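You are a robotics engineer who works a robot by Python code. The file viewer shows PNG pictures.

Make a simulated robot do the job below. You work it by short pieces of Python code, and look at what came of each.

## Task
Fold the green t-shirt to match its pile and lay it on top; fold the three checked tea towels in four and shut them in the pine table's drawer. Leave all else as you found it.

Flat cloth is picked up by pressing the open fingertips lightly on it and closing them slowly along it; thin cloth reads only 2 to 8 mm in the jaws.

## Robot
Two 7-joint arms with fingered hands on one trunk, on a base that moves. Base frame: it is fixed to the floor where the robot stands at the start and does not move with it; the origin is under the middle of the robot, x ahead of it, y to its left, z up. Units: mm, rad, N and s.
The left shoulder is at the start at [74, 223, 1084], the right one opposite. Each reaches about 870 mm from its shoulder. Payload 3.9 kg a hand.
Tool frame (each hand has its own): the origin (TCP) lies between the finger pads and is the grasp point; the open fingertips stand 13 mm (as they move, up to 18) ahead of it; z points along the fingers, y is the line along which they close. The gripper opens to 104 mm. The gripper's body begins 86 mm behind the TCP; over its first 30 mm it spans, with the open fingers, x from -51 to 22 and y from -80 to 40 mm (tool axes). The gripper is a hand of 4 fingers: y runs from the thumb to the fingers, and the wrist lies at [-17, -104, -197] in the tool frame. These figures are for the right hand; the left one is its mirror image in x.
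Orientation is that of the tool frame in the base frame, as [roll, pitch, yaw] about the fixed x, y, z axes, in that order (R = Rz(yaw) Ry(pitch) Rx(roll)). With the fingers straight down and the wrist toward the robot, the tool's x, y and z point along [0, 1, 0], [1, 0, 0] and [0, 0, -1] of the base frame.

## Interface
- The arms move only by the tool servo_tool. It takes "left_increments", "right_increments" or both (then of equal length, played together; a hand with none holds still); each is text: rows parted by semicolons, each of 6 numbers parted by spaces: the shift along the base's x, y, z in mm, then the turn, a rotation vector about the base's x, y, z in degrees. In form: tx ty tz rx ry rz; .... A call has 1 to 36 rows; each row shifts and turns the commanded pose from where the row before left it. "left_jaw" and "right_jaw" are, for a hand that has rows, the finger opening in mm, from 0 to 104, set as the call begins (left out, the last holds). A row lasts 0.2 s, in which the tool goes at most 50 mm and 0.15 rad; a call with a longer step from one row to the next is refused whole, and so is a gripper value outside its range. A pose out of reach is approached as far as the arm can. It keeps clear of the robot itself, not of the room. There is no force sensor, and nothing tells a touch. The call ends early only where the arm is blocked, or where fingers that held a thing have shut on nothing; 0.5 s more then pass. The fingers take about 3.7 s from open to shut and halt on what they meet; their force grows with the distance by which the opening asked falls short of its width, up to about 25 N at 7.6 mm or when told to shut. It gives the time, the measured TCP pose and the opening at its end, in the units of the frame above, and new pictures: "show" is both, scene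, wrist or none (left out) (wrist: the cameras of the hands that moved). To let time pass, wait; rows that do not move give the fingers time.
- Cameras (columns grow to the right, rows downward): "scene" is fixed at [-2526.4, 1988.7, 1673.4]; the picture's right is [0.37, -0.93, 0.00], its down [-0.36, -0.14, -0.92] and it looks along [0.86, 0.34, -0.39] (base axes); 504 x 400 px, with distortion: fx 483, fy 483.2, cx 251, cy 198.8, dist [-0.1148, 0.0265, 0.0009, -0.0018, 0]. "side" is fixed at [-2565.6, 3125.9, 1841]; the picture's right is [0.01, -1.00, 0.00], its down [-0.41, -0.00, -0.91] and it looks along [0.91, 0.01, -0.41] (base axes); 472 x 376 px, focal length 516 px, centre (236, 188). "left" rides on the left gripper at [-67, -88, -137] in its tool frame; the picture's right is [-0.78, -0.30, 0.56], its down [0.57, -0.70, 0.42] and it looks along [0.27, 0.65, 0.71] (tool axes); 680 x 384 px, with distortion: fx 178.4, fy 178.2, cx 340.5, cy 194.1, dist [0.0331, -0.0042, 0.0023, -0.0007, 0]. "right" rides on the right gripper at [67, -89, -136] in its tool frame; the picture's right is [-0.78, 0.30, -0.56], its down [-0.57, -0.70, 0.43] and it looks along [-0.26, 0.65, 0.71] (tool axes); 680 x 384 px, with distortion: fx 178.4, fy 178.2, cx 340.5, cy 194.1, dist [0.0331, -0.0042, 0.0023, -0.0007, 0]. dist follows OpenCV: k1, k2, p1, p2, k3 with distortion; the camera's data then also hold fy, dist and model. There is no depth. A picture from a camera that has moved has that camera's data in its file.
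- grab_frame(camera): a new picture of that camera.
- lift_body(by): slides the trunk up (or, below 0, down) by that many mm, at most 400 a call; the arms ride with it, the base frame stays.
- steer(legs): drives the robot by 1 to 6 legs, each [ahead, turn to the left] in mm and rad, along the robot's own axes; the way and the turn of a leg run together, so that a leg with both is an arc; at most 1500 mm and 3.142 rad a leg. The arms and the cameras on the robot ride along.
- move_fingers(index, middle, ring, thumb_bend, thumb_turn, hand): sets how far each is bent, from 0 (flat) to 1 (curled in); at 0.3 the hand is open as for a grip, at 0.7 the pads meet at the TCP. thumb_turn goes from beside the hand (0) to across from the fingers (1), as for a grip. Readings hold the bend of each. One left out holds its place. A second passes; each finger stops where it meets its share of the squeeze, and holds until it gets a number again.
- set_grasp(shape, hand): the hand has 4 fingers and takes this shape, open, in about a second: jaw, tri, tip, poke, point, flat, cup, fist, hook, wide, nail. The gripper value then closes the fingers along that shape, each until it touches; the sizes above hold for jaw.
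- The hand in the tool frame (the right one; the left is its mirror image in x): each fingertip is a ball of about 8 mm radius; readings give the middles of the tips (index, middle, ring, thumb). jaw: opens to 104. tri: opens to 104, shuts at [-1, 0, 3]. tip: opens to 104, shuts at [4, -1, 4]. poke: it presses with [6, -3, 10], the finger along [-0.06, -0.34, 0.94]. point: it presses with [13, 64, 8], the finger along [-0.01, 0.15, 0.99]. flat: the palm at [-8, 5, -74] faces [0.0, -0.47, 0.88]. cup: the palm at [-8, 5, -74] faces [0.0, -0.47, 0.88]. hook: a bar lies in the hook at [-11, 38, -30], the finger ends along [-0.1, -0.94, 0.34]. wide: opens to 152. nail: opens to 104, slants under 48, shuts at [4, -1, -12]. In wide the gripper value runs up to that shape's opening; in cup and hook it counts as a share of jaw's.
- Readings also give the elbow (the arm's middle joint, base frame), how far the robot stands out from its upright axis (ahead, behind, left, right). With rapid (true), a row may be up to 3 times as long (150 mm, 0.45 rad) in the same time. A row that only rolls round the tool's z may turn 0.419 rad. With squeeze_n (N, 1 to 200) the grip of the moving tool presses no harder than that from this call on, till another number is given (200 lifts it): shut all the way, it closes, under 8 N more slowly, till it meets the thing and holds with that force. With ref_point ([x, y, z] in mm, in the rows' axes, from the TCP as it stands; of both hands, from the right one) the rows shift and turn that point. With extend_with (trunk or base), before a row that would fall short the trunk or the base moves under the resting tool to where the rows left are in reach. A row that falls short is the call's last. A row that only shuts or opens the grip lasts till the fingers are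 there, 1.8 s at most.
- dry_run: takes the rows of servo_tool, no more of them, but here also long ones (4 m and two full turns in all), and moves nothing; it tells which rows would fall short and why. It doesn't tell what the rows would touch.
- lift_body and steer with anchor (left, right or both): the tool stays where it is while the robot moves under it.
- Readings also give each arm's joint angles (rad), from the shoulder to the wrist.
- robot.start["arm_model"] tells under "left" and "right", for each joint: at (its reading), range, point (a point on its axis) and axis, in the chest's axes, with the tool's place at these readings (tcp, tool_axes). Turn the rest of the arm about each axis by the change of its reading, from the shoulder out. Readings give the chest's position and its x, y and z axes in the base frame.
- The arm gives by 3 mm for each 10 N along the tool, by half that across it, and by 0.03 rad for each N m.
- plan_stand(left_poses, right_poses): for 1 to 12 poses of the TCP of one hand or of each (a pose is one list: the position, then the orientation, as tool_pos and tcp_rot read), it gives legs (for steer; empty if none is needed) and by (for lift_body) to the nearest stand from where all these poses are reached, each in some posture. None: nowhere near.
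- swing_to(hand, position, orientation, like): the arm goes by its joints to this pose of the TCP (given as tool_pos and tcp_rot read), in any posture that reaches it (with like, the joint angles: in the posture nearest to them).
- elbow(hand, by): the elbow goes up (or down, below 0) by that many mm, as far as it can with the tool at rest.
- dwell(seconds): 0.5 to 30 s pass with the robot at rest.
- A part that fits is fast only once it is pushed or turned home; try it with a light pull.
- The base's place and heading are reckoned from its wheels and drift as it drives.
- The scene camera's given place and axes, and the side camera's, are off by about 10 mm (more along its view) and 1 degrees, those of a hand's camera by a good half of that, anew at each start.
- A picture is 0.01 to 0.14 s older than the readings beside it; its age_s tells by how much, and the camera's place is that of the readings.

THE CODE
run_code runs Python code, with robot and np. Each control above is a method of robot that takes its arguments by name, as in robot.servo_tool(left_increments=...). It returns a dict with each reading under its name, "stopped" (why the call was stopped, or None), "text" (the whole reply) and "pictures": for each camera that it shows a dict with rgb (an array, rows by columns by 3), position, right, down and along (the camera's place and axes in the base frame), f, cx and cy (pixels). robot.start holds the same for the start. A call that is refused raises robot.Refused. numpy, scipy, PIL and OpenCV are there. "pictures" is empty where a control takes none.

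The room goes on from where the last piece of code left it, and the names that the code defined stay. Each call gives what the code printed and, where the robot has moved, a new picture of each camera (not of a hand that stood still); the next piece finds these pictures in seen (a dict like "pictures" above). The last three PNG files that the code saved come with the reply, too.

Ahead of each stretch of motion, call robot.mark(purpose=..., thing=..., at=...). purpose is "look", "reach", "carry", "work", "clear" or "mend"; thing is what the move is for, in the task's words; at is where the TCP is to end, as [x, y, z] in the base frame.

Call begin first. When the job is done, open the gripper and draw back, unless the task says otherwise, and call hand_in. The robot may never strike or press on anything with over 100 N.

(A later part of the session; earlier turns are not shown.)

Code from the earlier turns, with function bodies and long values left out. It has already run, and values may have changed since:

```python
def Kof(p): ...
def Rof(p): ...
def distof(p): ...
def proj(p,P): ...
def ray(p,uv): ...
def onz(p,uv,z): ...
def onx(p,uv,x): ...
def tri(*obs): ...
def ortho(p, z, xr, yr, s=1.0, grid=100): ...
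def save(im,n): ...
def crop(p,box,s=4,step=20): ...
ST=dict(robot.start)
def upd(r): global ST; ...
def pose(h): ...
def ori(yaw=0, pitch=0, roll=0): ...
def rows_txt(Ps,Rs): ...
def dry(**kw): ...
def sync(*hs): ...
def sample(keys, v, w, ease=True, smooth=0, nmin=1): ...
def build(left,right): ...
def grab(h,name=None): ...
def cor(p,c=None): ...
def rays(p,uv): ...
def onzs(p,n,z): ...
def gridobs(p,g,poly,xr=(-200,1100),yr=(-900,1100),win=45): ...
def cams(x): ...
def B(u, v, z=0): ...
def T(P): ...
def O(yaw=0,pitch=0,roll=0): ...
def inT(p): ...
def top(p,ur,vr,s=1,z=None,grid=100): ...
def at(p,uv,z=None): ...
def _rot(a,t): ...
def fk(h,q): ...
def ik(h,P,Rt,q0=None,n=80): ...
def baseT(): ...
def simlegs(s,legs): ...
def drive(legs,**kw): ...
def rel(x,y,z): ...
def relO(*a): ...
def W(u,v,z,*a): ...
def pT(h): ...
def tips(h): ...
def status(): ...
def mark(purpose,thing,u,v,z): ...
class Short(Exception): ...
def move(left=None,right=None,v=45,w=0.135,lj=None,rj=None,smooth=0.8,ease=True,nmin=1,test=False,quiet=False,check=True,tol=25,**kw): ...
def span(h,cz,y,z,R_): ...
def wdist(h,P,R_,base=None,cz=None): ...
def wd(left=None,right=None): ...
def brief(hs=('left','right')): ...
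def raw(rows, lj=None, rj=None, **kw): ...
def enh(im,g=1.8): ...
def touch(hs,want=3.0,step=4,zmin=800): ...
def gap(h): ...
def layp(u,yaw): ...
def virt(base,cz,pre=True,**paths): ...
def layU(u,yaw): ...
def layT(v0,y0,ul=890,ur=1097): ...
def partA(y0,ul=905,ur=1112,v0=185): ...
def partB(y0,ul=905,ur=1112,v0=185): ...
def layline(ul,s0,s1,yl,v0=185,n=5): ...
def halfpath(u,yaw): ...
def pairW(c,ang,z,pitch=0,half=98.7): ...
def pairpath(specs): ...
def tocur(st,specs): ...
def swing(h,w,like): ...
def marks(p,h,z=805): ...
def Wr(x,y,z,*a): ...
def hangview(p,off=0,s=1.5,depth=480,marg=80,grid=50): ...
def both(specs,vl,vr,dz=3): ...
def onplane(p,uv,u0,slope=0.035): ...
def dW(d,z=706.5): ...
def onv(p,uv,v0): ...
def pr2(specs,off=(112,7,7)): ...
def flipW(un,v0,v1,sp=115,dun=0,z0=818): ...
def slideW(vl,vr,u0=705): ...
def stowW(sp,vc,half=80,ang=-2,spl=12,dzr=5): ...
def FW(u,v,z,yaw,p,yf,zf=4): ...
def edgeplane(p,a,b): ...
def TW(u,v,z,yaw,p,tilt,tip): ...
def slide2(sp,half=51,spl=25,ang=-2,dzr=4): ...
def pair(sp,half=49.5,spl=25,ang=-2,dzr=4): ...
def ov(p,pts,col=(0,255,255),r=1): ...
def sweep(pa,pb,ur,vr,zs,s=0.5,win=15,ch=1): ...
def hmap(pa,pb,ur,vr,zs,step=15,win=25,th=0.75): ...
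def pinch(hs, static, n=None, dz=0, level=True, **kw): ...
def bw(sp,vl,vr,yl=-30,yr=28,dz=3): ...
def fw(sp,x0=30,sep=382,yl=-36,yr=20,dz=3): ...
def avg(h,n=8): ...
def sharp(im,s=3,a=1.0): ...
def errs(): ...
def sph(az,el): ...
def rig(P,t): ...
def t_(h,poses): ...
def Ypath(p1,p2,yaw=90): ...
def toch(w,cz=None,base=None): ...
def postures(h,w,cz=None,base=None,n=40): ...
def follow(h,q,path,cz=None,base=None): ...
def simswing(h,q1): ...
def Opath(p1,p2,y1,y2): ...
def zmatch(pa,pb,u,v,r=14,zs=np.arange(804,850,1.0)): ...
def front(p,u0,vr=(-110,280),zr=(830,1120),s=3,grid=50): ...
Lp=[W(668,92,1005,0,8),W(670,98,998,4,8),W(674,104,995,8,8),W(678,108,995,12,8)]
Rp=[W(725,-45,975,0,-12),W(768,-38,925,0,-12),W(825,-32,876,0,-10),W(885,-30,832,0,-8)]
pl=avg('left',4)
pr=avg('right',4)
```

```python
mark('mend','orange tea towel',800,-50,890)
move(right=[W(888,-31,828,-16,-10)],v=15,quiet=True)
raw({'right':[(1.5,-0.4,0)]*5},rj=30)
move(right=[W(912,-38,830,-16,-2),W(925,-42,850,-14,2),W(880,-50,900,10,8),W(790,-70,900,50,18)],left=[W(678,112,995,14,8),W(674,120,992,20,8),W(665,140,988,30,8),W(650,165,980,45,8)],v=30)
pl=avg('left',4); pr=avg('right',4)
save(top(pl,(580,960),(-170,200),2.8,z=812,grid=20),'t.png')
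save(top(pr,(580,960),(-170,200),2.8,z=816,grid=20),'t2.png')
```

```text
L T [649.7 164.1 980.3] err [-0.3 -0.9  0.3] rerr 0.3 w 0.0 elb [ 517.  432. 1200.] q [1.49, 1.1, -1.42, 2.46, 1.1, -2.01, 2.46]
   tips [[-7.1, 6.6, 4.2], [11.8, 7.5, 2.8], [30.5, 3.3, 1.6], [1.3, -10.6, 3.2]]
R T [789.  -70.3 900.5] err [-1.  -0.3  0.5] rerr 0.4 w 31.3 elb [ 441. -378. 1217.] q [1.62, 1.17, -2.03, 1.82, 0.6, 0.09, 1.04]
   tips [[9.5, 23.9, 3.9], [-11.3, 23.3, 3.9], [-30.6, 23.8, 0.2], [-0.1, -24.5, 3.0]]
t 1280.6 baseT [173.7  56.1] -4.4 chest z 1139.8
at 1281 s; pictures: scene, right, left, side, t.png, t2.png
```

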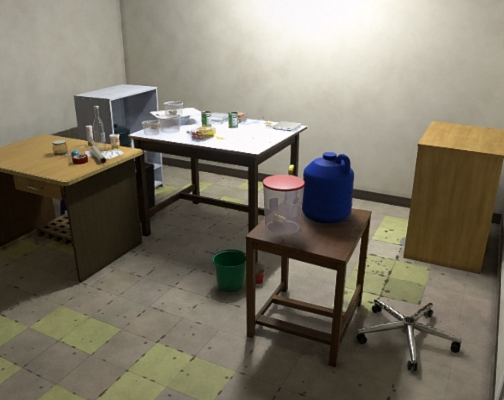

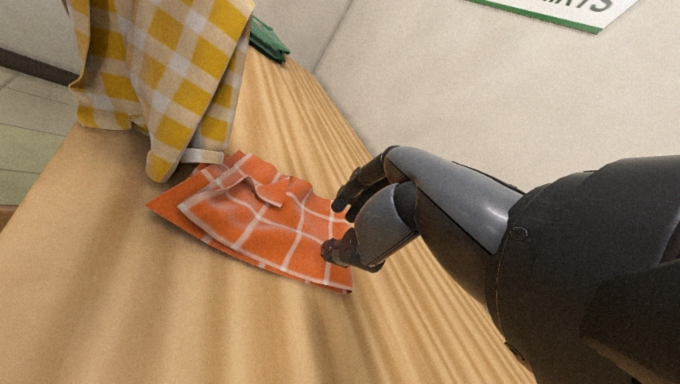

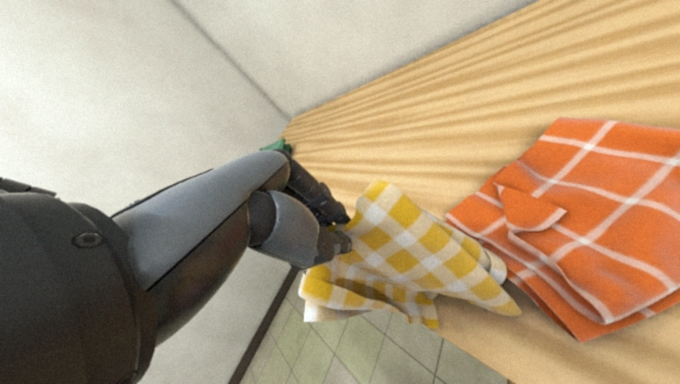

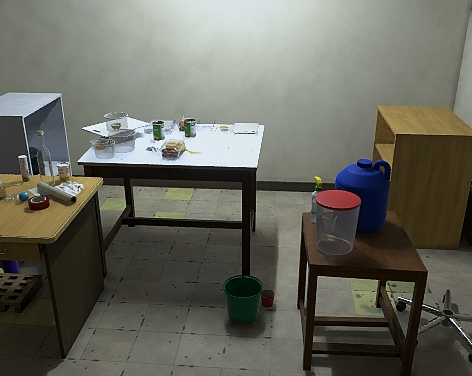

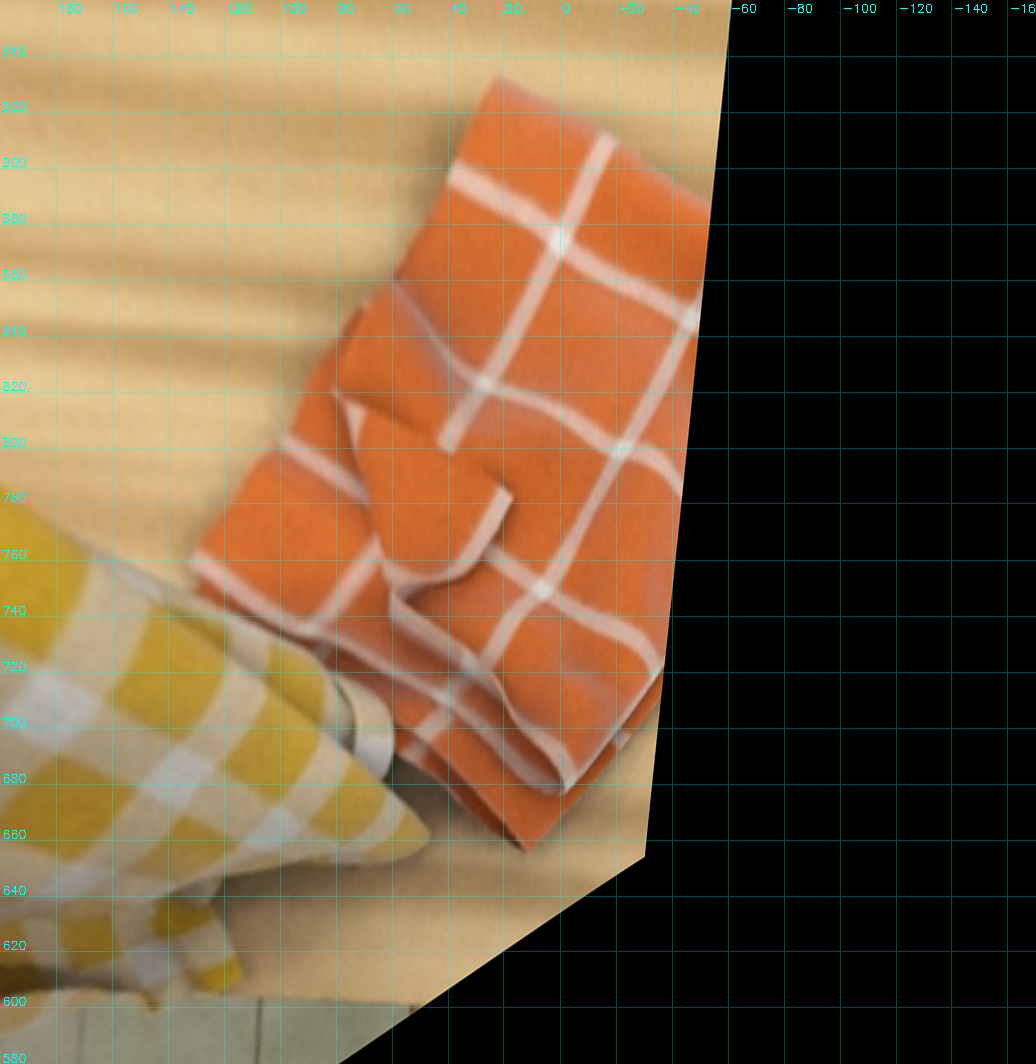

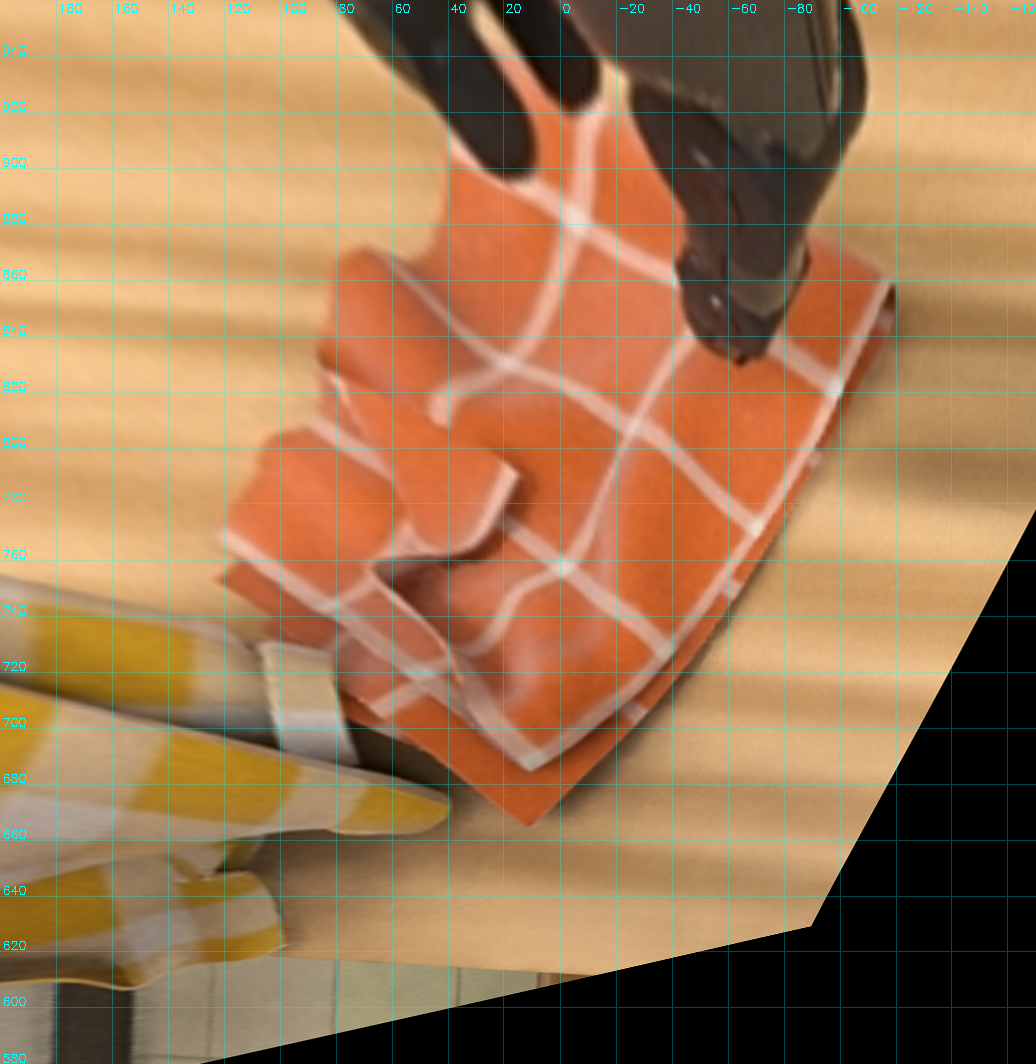

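```python
def px(p,u,v,z): return proj(inT(p),np.array([[u,v,z]]))[0]
for n,a,b in [('tip',(783,17),(790,15)),('hem mid',(758,35),(766,32)),('crease near',(748,61),(757,67)),('crease far',(821,81),(829,85)),('cross',(749,6),(757,-2)),('cross2',(822,27),(830,18))]:
    X,e=tri((inT(pl),px(pl,*a,812)),(inT(pr),px(pr,*b,816))); print(n,X.round(),e.round(1))
S0=[FW(775,-35,850,80,26,-23.5,3),FW(772,-8,824,90,28,-23.5,3)]
S1=[FW(770,30,821,92,28,-23.5,3),FW(764,80,820,94,28,-23.5,3),FW(760,135,821,94,28,-23.5,3)]
move(right=S0+S1,test=True)
```

```text
tip [787.  16. 813.] [4.1 4.1]
hem mid [763.  34. 812.] [4.6 4.6]
crease near [749.  60. 821.] [4.6 4.6]
crease far [821.  80. 819.] [4. 4.]
cross [757.   4. 806.] [4.9 4.9]
cross2 [833.  25. 806.] [5.3 5.3]
11 rows: every row is in reach
at 1281 s; pictures: scene, side
```

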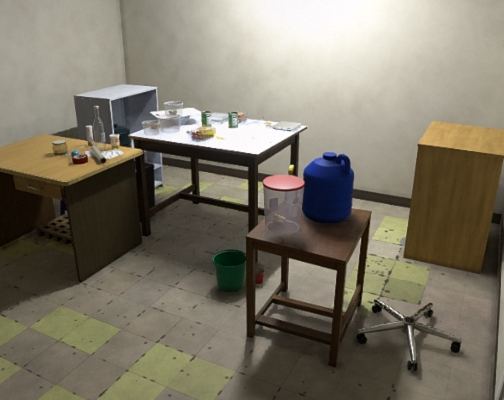

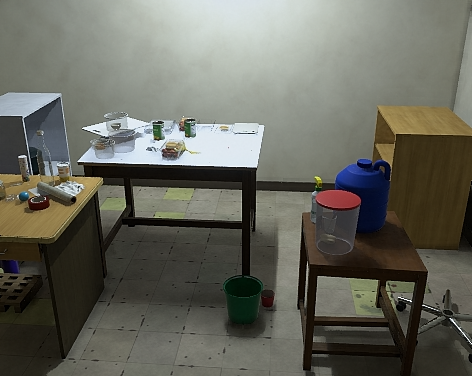

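```python
mark('mend','orange tea towel',765,95,835)
move(right=[FW(782,-40,850,78,26,-23.5,3),FW(780,-10,826,90,28,-23.5,3),FW(778,2,820,92,28,-23.5,3),FW(773,30,820,94,28,-23.5,3),FW(766,68,820,95,28,-23.5,3)],v=16,quiet=True)
brief(['right']); print(tips('right').round())
pl=avg('left',4); pr=avg('right',4)
save(crop(dict(pr,rgb=enh(sharp(pr['rgb'],1.5),0.7)),(200,100,440,340),4),'r.png')
save(top(pl,(580,960),(-170,200),2.8,z=812,grid=20),'t.png')
```

```text
R cmd z 833.7 err [-0.1 -0.3  0.8] rot [-0.   0.3  0.1] w 31.3 tips [[9.5, 23.9, 3.9], [-11.3, 23.3, 3.9], [-30.6, 23.8, 0.2], [-0.1, -24.5, 3.0]] [0.59, 0.59, 0.58, 0.58, 1.0]
[[753. 109. 842.]
 [774. 110. 842.]
 [793. 111. 845.]
 [766.  67. 820.]]
at 1284 s; pictures: scene, right, side, r.png, t.png
```

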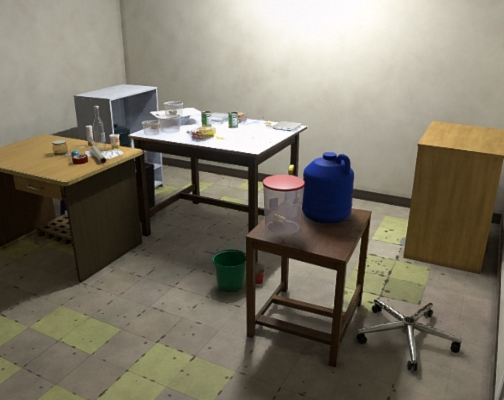

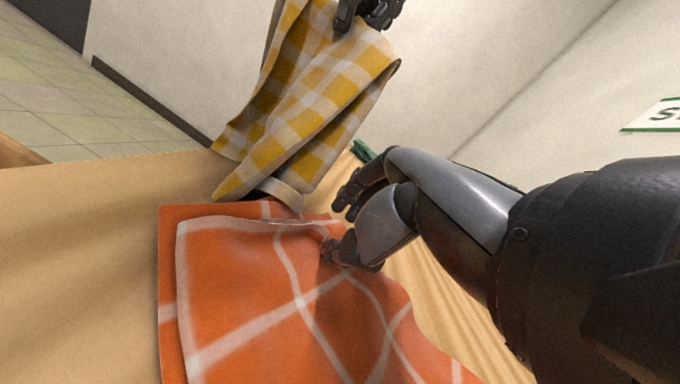

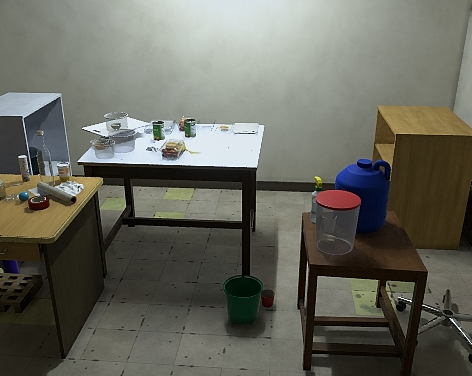

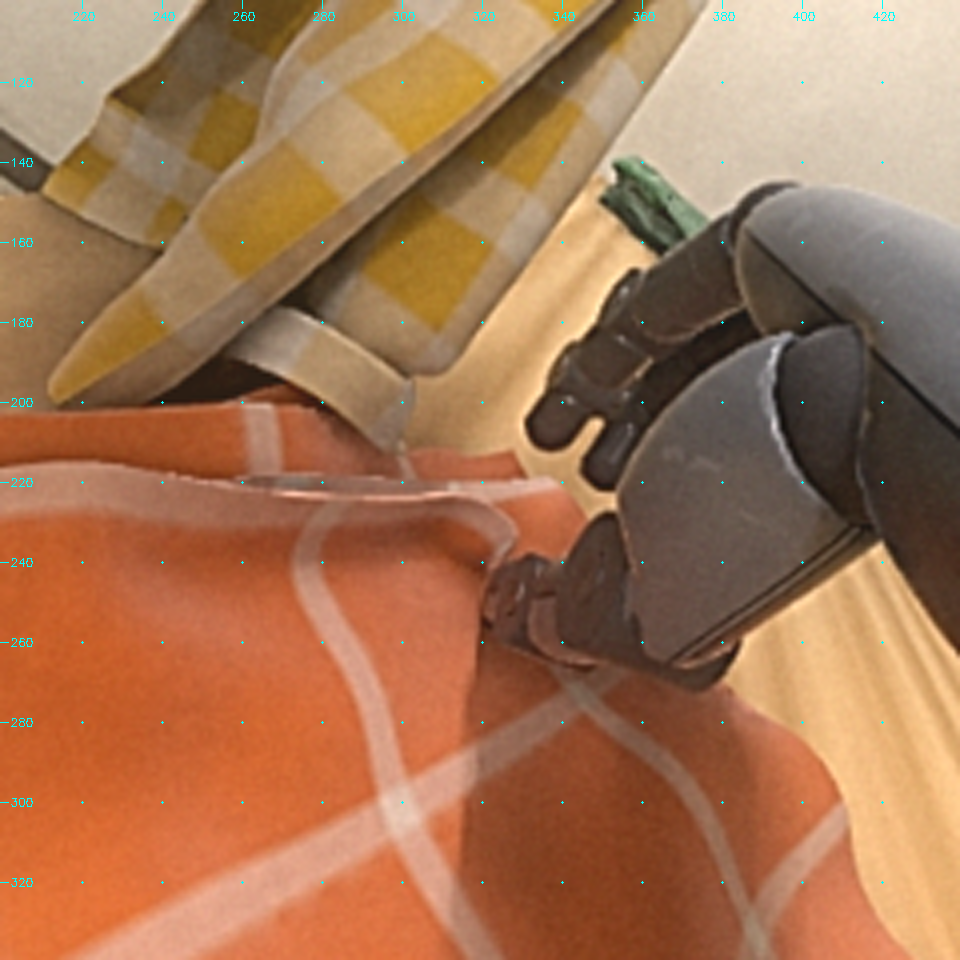

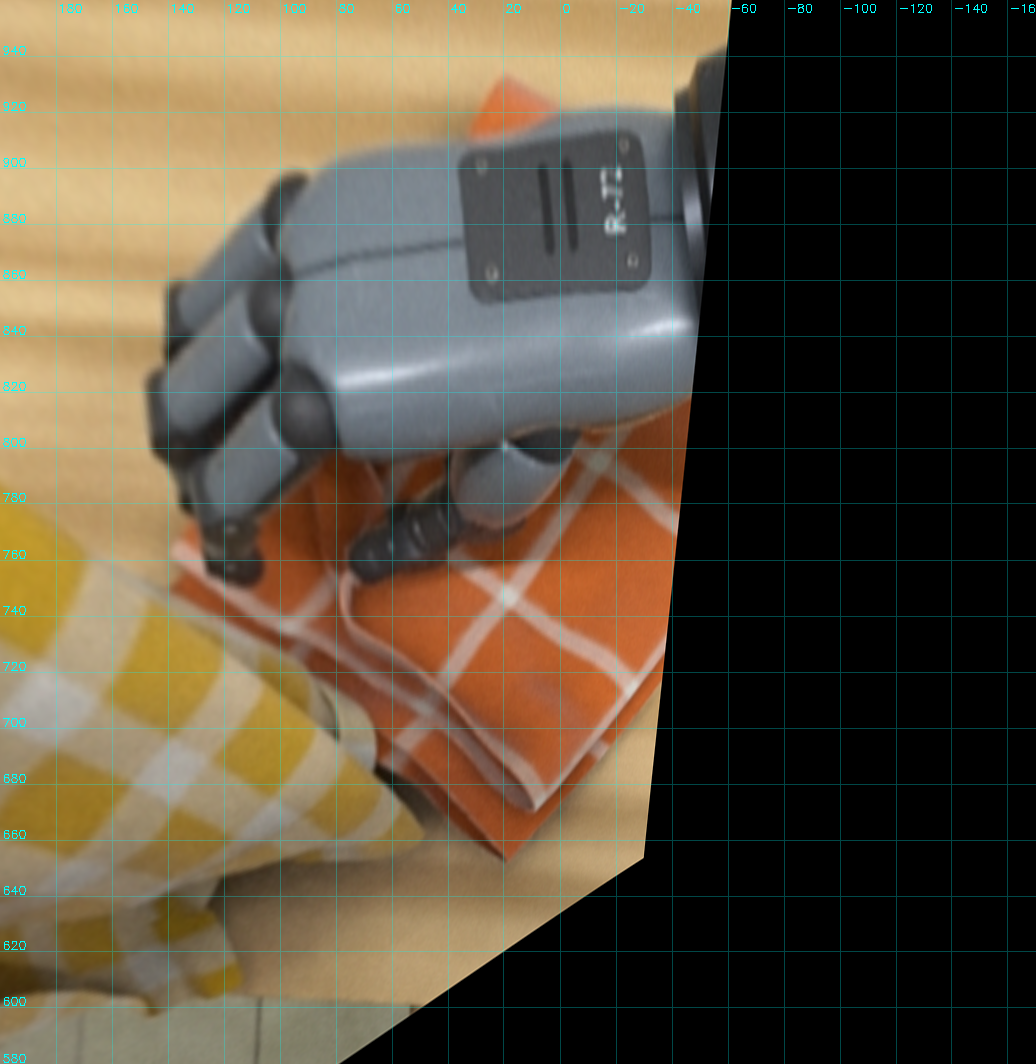

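```python
move(right=[FW(770,100,820,93,28,-23.5,3),FW(770,140,821,90,28,-23.5,3),FW(772,152,832,86,28,-23.5,3),FW(800,110,875,60,20,-23.5,3),W(860,20,905,20,8)],v=18,rj=31,quiet=True)
status()
pl=avg('left',4); pr=avg('right',4)
save(top(pl,(580,960),(-170,200),2.8,z=812,grid=20),'t.png')
save(top(pr,(680,1000),(-170,200),2.8,z=816,grid=20),'t2.png')
```

```text
L T [649.4 164.6 980.2] err [-0.6 -0.4  0.2] rerr 0.3 w 0.0 elb [ 516.  432. 1200.] q [1.49, 1.1, -1.42, 2.46, 1.1, -2.01, 2.46]
   tips [[-7.1, 6.6, 4.2], [11.8, 7.5, 2.8], [30.5, 3.3, 1.6], [1.3, -10.6, 3.2]]
R T [860.1  18.6 905.3] err [ 0.1 -1.4  0.3] rerr 0.1 w 31.6 elb [ 513. -276. 1213.] q [1.68, 0.75, -1.89, 1.61, 0.88, -0.56, 1.34]
   tips [[9.5, 23.9, 3.9], [-10.8, 24.2, 4.5], [-30.6, 23.8, 0.2], [-0.1, -24.5, 3.0]]
t 1289.4 baseT [173.7  56.1] -4.4 chest z 1140.6
at 1289 s; pictures: scene, right, side, t.png, t2.png
```

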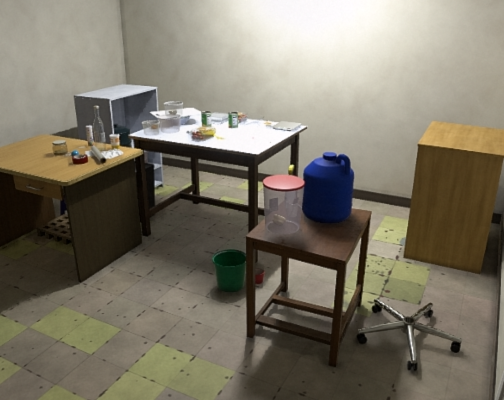

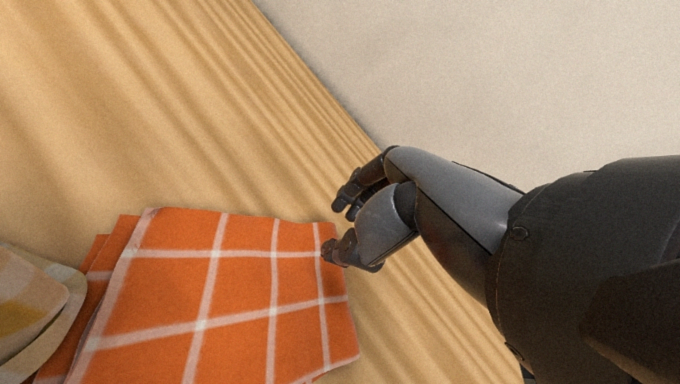

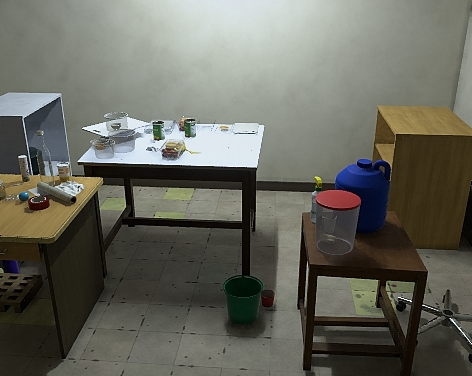

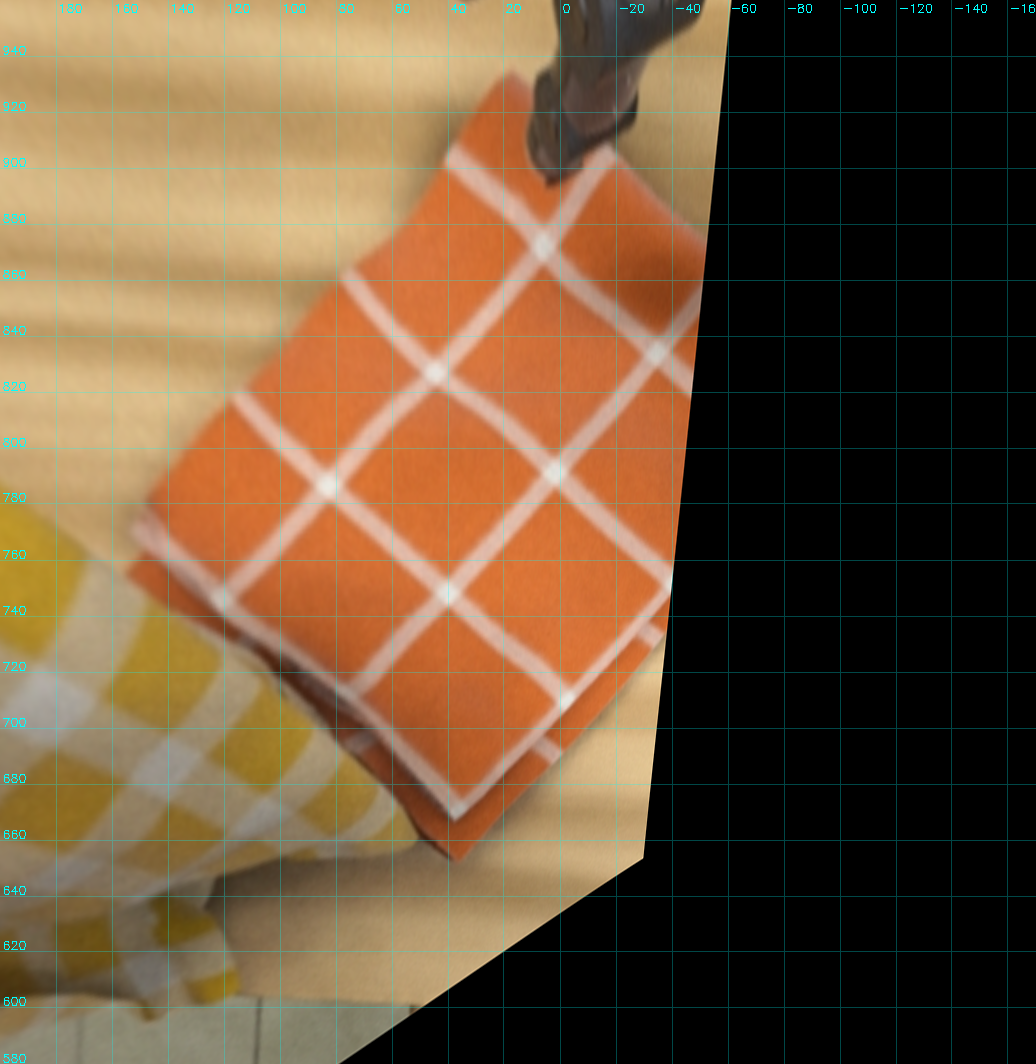

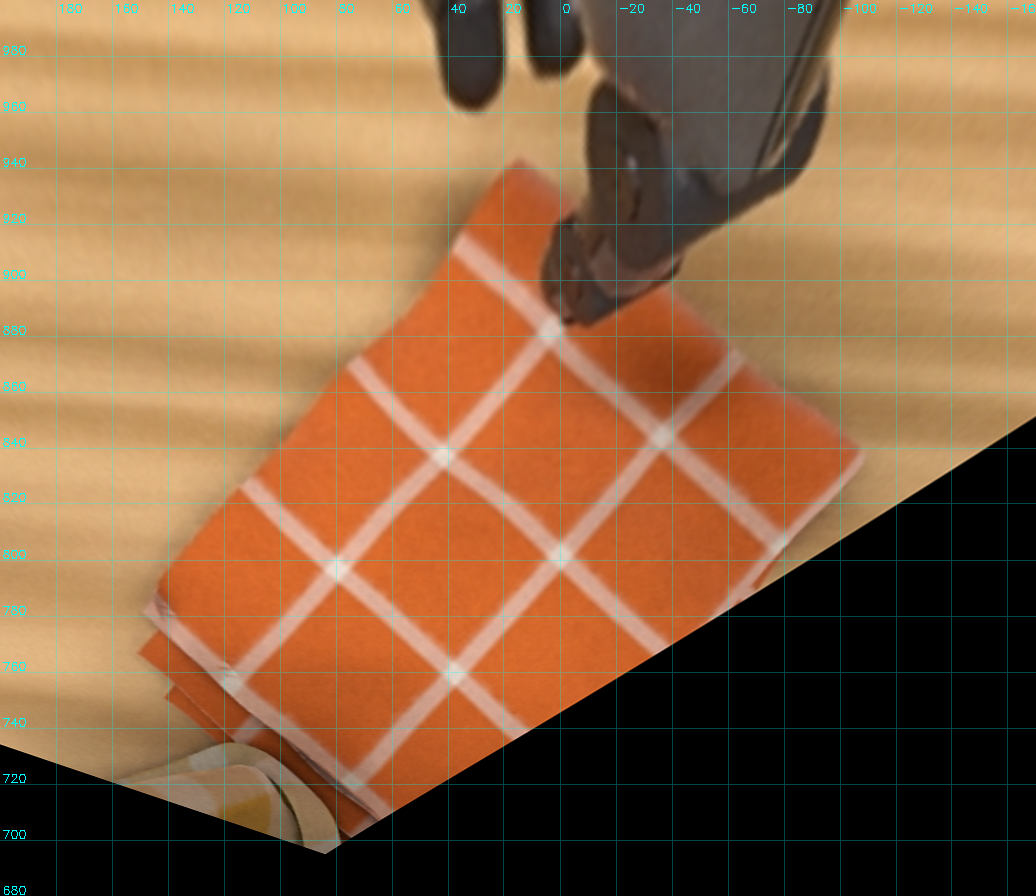

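```python
DL=[W(560,-140,1045,0,0),W(400,-160,1040,0,-5),W(345,-160,930,0,-5),W(335,-160,872,0,-5),W(335,-160,866,0,-5),W(335,-160,866,0,-5),W(335,-160,866,0,-5)]
DR=[W(620,-265,1045,0,-5),W(455,-280,1040,0,-10),W(400,-280,935,0,-10),W(380,-280,872,0,-10),W(410,-280,800,0,-10),W(465,-280,742,0,-8),W(520,-280,700,0,-4)]
DL2=[W(380,-175,800,0,-8),W(450,-185,745,0,-8),W(515,-190,705,0,-4)]
for base in [(0,90,-25),(-30,105,-28),(0,-60,-12),(0,-200,0),(-50,-200,0),(-40,-60,-14)]:
  for cz in (1140,1200):
    a,qa=follow('left',ST['left_joint angles'],DL+DL2,cz,base); b,qb=follow('right',ST['right_joint angles'],DR,cz,base)
    print(base,cz,a.round(),b.round(),'q4',qa[:,3].max().round(2),qb[:,3].max().round(2),qa[:,3].min().round(2),qb[:,3].min().round(2))
```

```text
(0, 90, -25) 1140 [0. 0. 0. 0. 0. 0. 0. 0. 0. 0.] [0. 0. 0. 0. 0. 0. 0.] q4 2.16 2.29 1.41 1.36
(0, 90, -25) 1200 [0. 0. 0. 0. 0. 0. 0. 0. 0. 0.] [0. 0. 0. 0. 0. 0. 0.] q4 2.11 2.23 1.21 1.31
(-30, 105, -28) 1140 [0. 0. 0. 0. 0. 0. 0. 0. 0. 0.] [0. 0. 0. 0. 0. 0. 0.] q4 2.11 2.13 1.32 1.01
(-30, 105, -28) 1200 [0. 0. 0. 0. 0. 0. 0. 0. 0. 0.] [0. 0. 0. 0. 0. 0. 0.] q4 2.07 2.06 1.1 1.06
(0, -60, -12) 1140 [ 0.  0. 16.  0.  0.  0.  0.  0.  0.  0.] [ 0.  0. 18. 20.  0.  0.  0.] q4 2.47 2.47 1.69 1.75
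(0, -60, -12) 1200 [0. 0. 0. 0. 0. 0. 0. 0. 0. 0.] [0. 0. 6. 0. 0. 0. 0.] q4 2.46 2.47 1.52 1.6
(0, -200, 0) 1140 [ 0. 56. 75.  0.  0.  0.  0.  0.  0.  0.] [ 0.  0. 31. 34.  0.  0.  0.] q4 2.47 2.47 1.68 1.88
(0, -200, 0) 1200 [ 0. 61.  0.  0.  0.  0.  0.  0.  0.  0.] [ 0.  0. 21.  9.  0.  0.  0.] q4 2.47 2.47 1.53 1.71
(-50, -200, 0) 1140 [ 0.  0. 17.  0.  0.  0.  0.  0.  0.  0.] [0. 0. 0. 0. 0. 0. 0.] q4 2.47 2.47 1.58 1.65
(-50, -200, 0) 1200 [0. 0. 0. 0. 0. 0. 0. 0. 0. 0.] [0. 0. 0. 0. 0. 0. 0.] q4 2.47 2.43 1.42 1.56
(-40, -60, -14) 1140 [0. 0. 0. 0. 0. 0. 0. 0. 0. 0.] [0. 0. 0. 0. 0. 0. 0.] q4 2.47 2.42 1.62 1.5
(-40, -60, -14) 1200 [0. 0. 0. 0. 0. 0. 0. 0. 0. 0.] [0. 0. 0. 0. 0. 0. 0.] q4 2.42 2.36 1.43 1.43
at 1289 s; pictures: none, as the robot has not moved
```

```python
mark('reach','orange tea towel',876,-35,818)
move(right=[W(872,-15,880,-15,2),W(877,-35,845,-41,0)],rj=38,v=30)
pr=avg('right',4)
save(top(marks(pr,'right',816),(760,980),(-150,90),4,z=816,grid=20),'t2.png'); print(tips('right').round())
```

```text
L T [649.3 164.5 980.3] err [-0.7 -0.5  0.3] rerr 0.2 w 0.0 elb [ 516.  432. 1200.] q [1.49, 1.1, -1.42, 2.46, 1.1, -2.01, 2.46]
   tips [[-7.1, 6.6, 4.2], [11.8, 7.5, 2.8], [30.5, 3.3, 1.6], [1.3, -10.6, 3.2]]
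R T [876.6 -35.7 845.4] err [-0.4 -0.7  0.4] rerr 0.3 w 38.0 elb [ 537. -198. 1163.] q [1.6, 0.43, -1.83, 1.23, 1.16, -1.23, 1.96]
   tips [[9.1, 28.0, 4.3], [-10.3, 27.1, 4.1], [-31.2, 26.7, 0.9], [-0.7, -28.4, 3.0]]
t 1291.9 baseT [173.7  56.1] -4.4 chest z 1140.8
[[904. -47. 841.]
 [890. -61. 841.]
 [876. -77. 844.]
 [855. -18. 843.]]
at 1292 s; pictures: scene, right, side, t2.png
```

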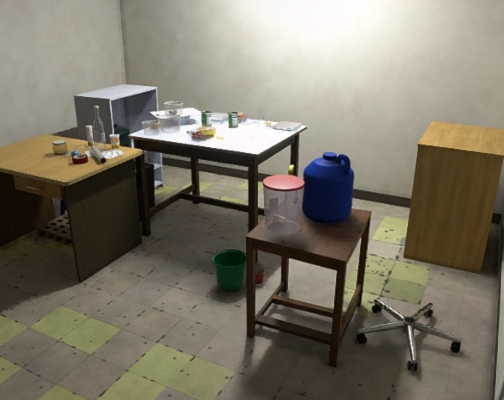

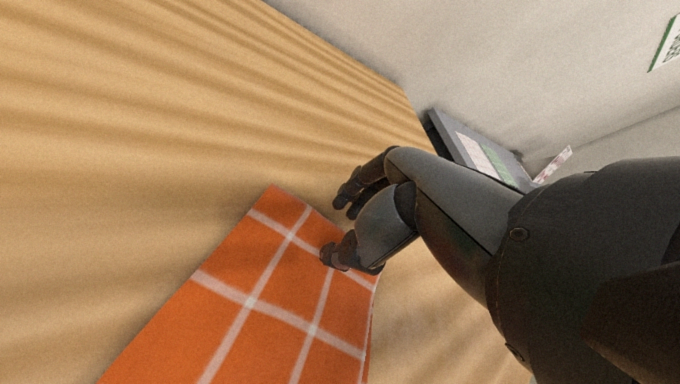

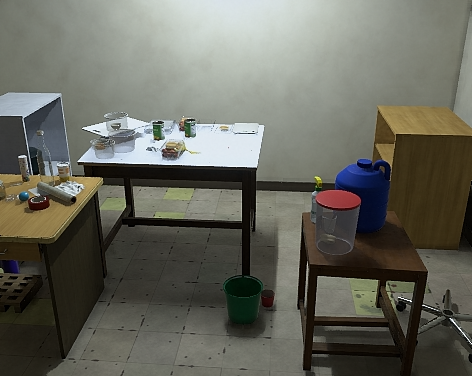

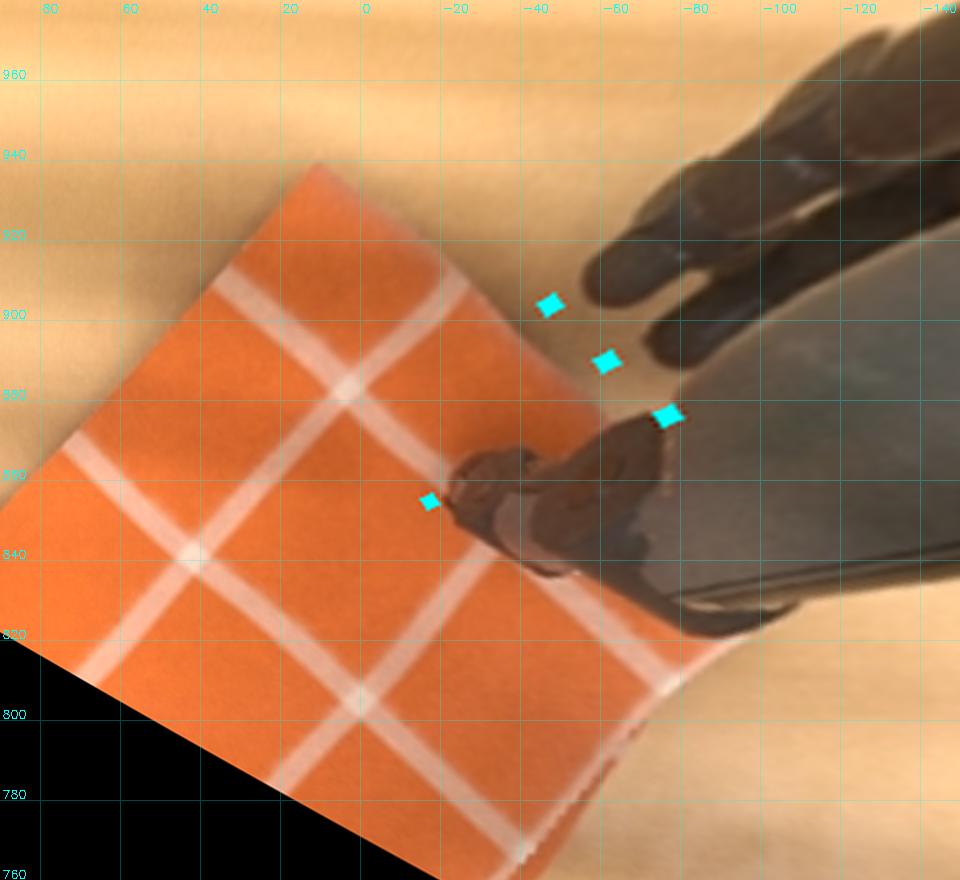

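```python
move(right=[W(876,-35,825,-41,0)],v=20,quiet=True)
touch(['right'],want=4.6)
pinch(['right'],'thumb')
g=gap('right')
if min(g)>13:
    mark('carry','yellow and orange tea towels',735,20,1050)
    Rp=[W(858,-20,845,-41,-2),W(842,-8,890,-38,-4),W(808,10,945,-28,-6),W(770,22,995,-14,-6),W(740,20,1045,0,-6)]
    Lp=[W(650,164,981,44,8),W(652,160,984,38,8),W(660,152,990,25,8),W(668,144,1010,10,6),W(672,138,1048,-6,4)]
    move(left=Lp,right=Rp,v=25)
    upd(robot.dwell(seconds=0.5))
print(gap('left'),gap('right'))
pl=avg('left',3); pr=avg('right',3)
save(crop(dict(pl,rgb=enh(sharp(pl['rgb'],1.5),0.8)),(280,20,600,384),3),'l.png')
save(crop(dict(pr,rgb=enh(sharp(pr['rgb'],1.5),0.7)),(100,150,420,384),4),'r.png')
```

```text
R cmd z 817.0 err [-0.1 -1.4  3.6] rot [0.2 0.1 0.1] w 38.0 tips [[9.1, 28.0, 4.3], [-10.3, 27.1, 4.1], [-31.2, 26.7, 0.9], [-0.7, -28.4, 3.0]] [0.55, 0.56, 0.55, 0.55, 1.0]
R cmd z 817.0 err [ 1.3 -1.5  5. ] rot [ 0.1 -0.2  0. ] w 0.0 tips [[7.0, 3.9, 4.4], [-10.9, 4.7, 4.9], [-28.1, 1.6, 1.1], [-1.5, -12.6, 3.6]] [0.68, 0.7, 0.71, 0.7, 1.0]
gap {'right': (16.5, 17.3)}
L T [ 671.9  137.6 1048.3] err [-0.1 -0.4  0.3] rerr 0.4 w 0.0 elb [ 467.  488. 1124.] q [0.96, 1.2, -0.71, 2.49, 0.95, -1.64, 1.33]
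   tips [[-7.1, 6.6, 4.2], [11.8, 7.5, 2.8], [29.4, 1.6, 0.1], [-0.8, -11.0, 3.1]]
R T [ 739.7   19.  1045.3] err [-0.3 -1.   0.3] rerr 0.3 w 0.0 elb [ 477. -301. 1283.] q [1.88, 0.93, -1.56, 1.97, 1.4, -1.23, 1.42]
   tips [[6.6, 7.3, 4.8], [-11.7, 5.8, 5.2], [-29.7, 1.1, 1.0], [-0.6, -9.8, 4.1]]
t 1299.0 baseT [173.7  56.1] -4.4 chest z 1140.7
(17.6, 18.5) (17.1, 15.6)
at 1300 s; pictures: scene, right, left, side, l.png, r.png
```

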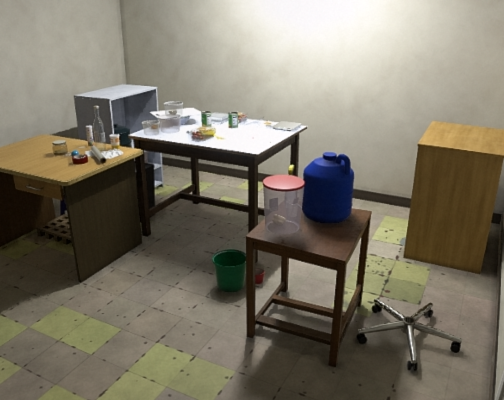

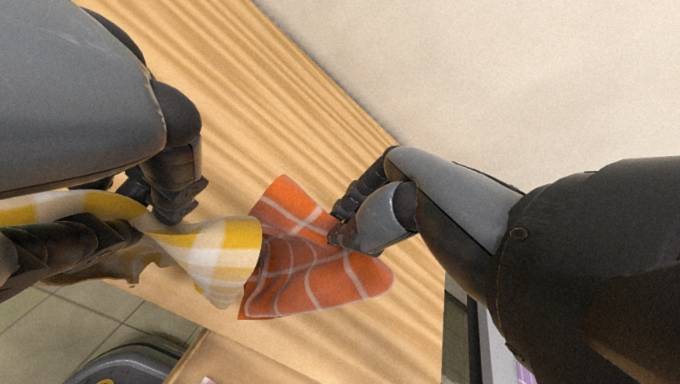

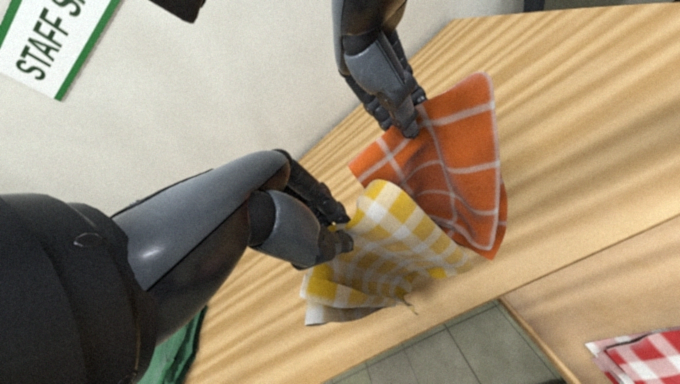

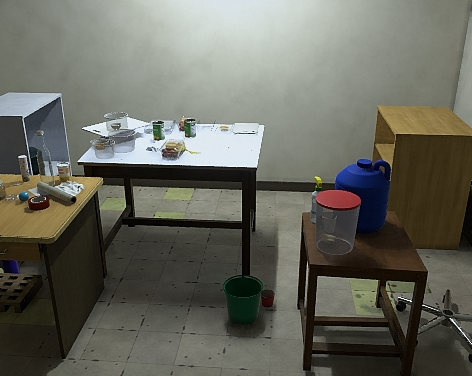

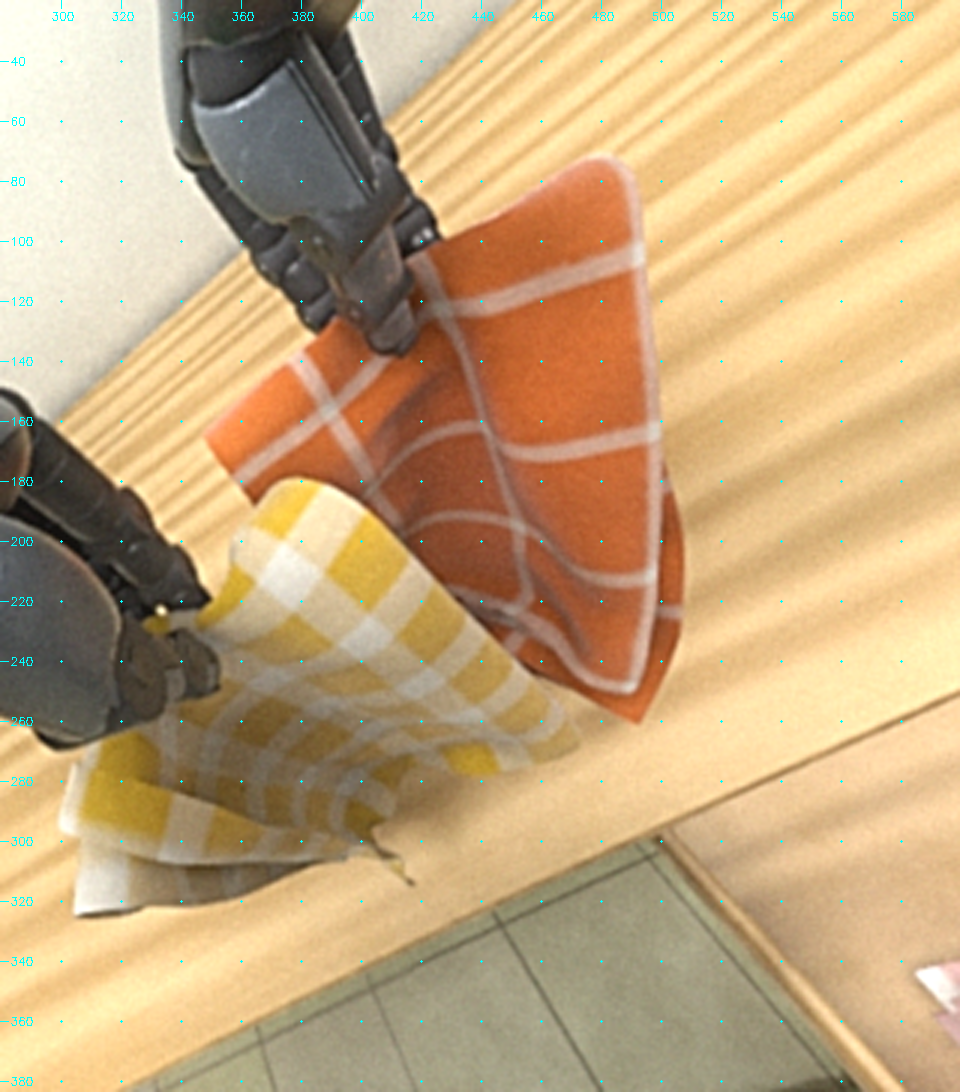

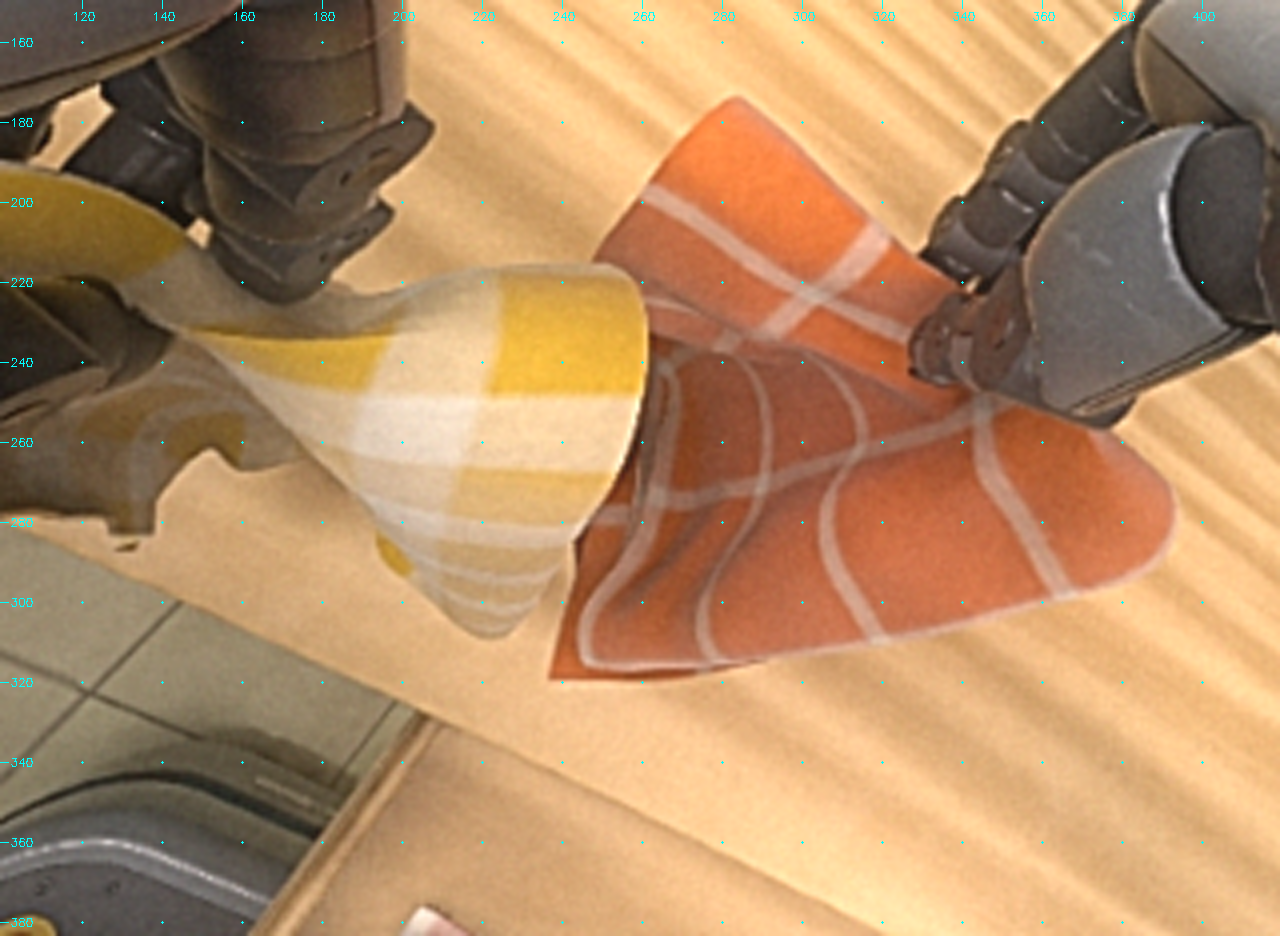

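```python
mark('carry','yellow and orange tea towels',495,0,1048)
print(simlegs(baseT(),[[-178,-0.36]]))
drive([[-178,-0.36]]); status()
pl=avg('left',3); pr=avg('right',3)
print(gap('left'),gap('right'))
```

```text
[  2.5 101.   -0.4]
steer None baseT [ -1.7 101.2] -24.96370360961678 out [620.0, 240.0, 520.0, 400.0]
L T [ 487.3    1.8 1049.7] err [0. 0. 0.] rerr 0.0 w 0.0 elb [ 422.  401. 1124.] q [0.97, 1.2, -0.71, 2.49, 0.96, -1.64, 1.33]
   tips [[-7.1, 6.6, 4.2], [11.8, 7.5, 2.8], [29.4, 1.6, 0.1], [-0.8, -11.0, 3.1]]
R T [ 509.4 -133.  1046.3] err [0. 0. 0.] rerr 0.0 w 0.0 elb [ 152. -339. 1283.] q [1.88, 0.93, -1.56, 1.97, 1.39, -1.23, 1.42]
   tips [[6.6, 7.3, 4.8], [-11.7, 5.8, 5.2], [-30.0, 2.1, 0.6], [-0.6, -9.8, 4.1]]
t 1301.6 baseT [ -1.7 101.2] -25.0 chest z 1140.7
(17.6, 18.5) (17.1, 15.6)
at 1302 s; pictures: scene, right, left, side
```

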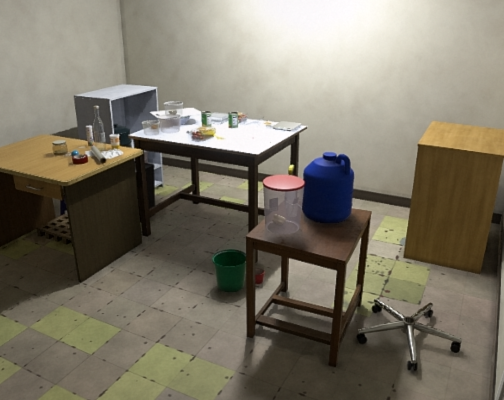

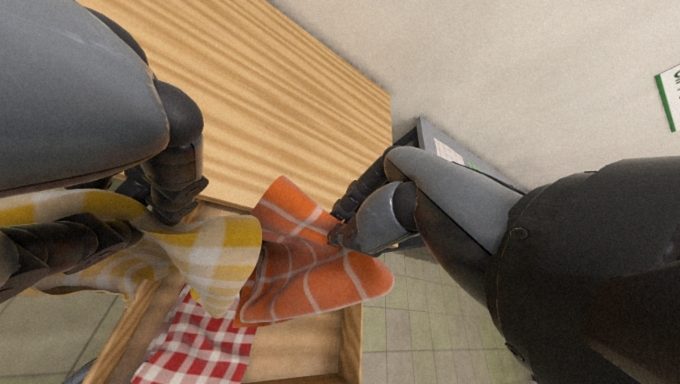

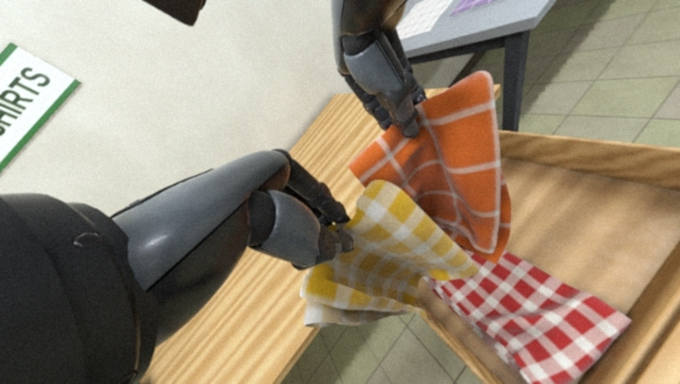

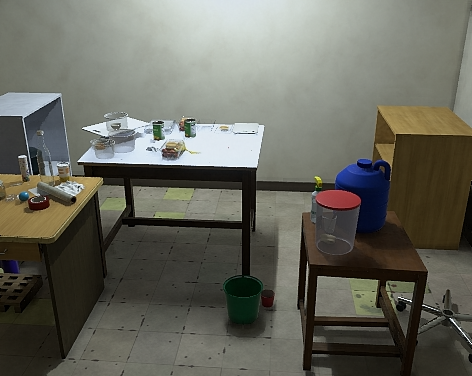

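```python
save(top(pl,(200,680),(-450,120),2,z=667,grid=50),'t.png')
save(top(pl,(200,680),(-450,120),2,z=758,grid=50),'t1.png')
save(top(pr,(200,680),(-450,120),2,z=758,grid=50),'t2.png')
DL=[W(420,-110,1020,-10,0),W(375,-160,960,-4,0),W(350,-165,890,-4,-2),W(340,-165,866,-4,-2),W(340,-165,864,-2,-2),W(340,-165,864,0,-2),W(340,-165,864,0,-2)]
DR=[W(475,-235,1018,-8,-6),W(440,-280,958,-2,-6),W(412,-283,888,-2,-6),W(400,-283,850,-2,-8),W(425,-283,795,-2,-8),W(475,-283,742,-2,-6),W(525,-283,700,-2,-2)]
move(left=DL,right=DR,test=True)
```

```text
14 rows: left hand would fall short: row 8 (row 8: the arm would meet the other arm; short by 14.0 mm and 0.0 rad; another posture of the arm reaches the last pose; with extend_with the robot looks for a place from which the rows are in reach)
at 1304 s; pictures: scene, side, t.png, t1.png, t2.png
```

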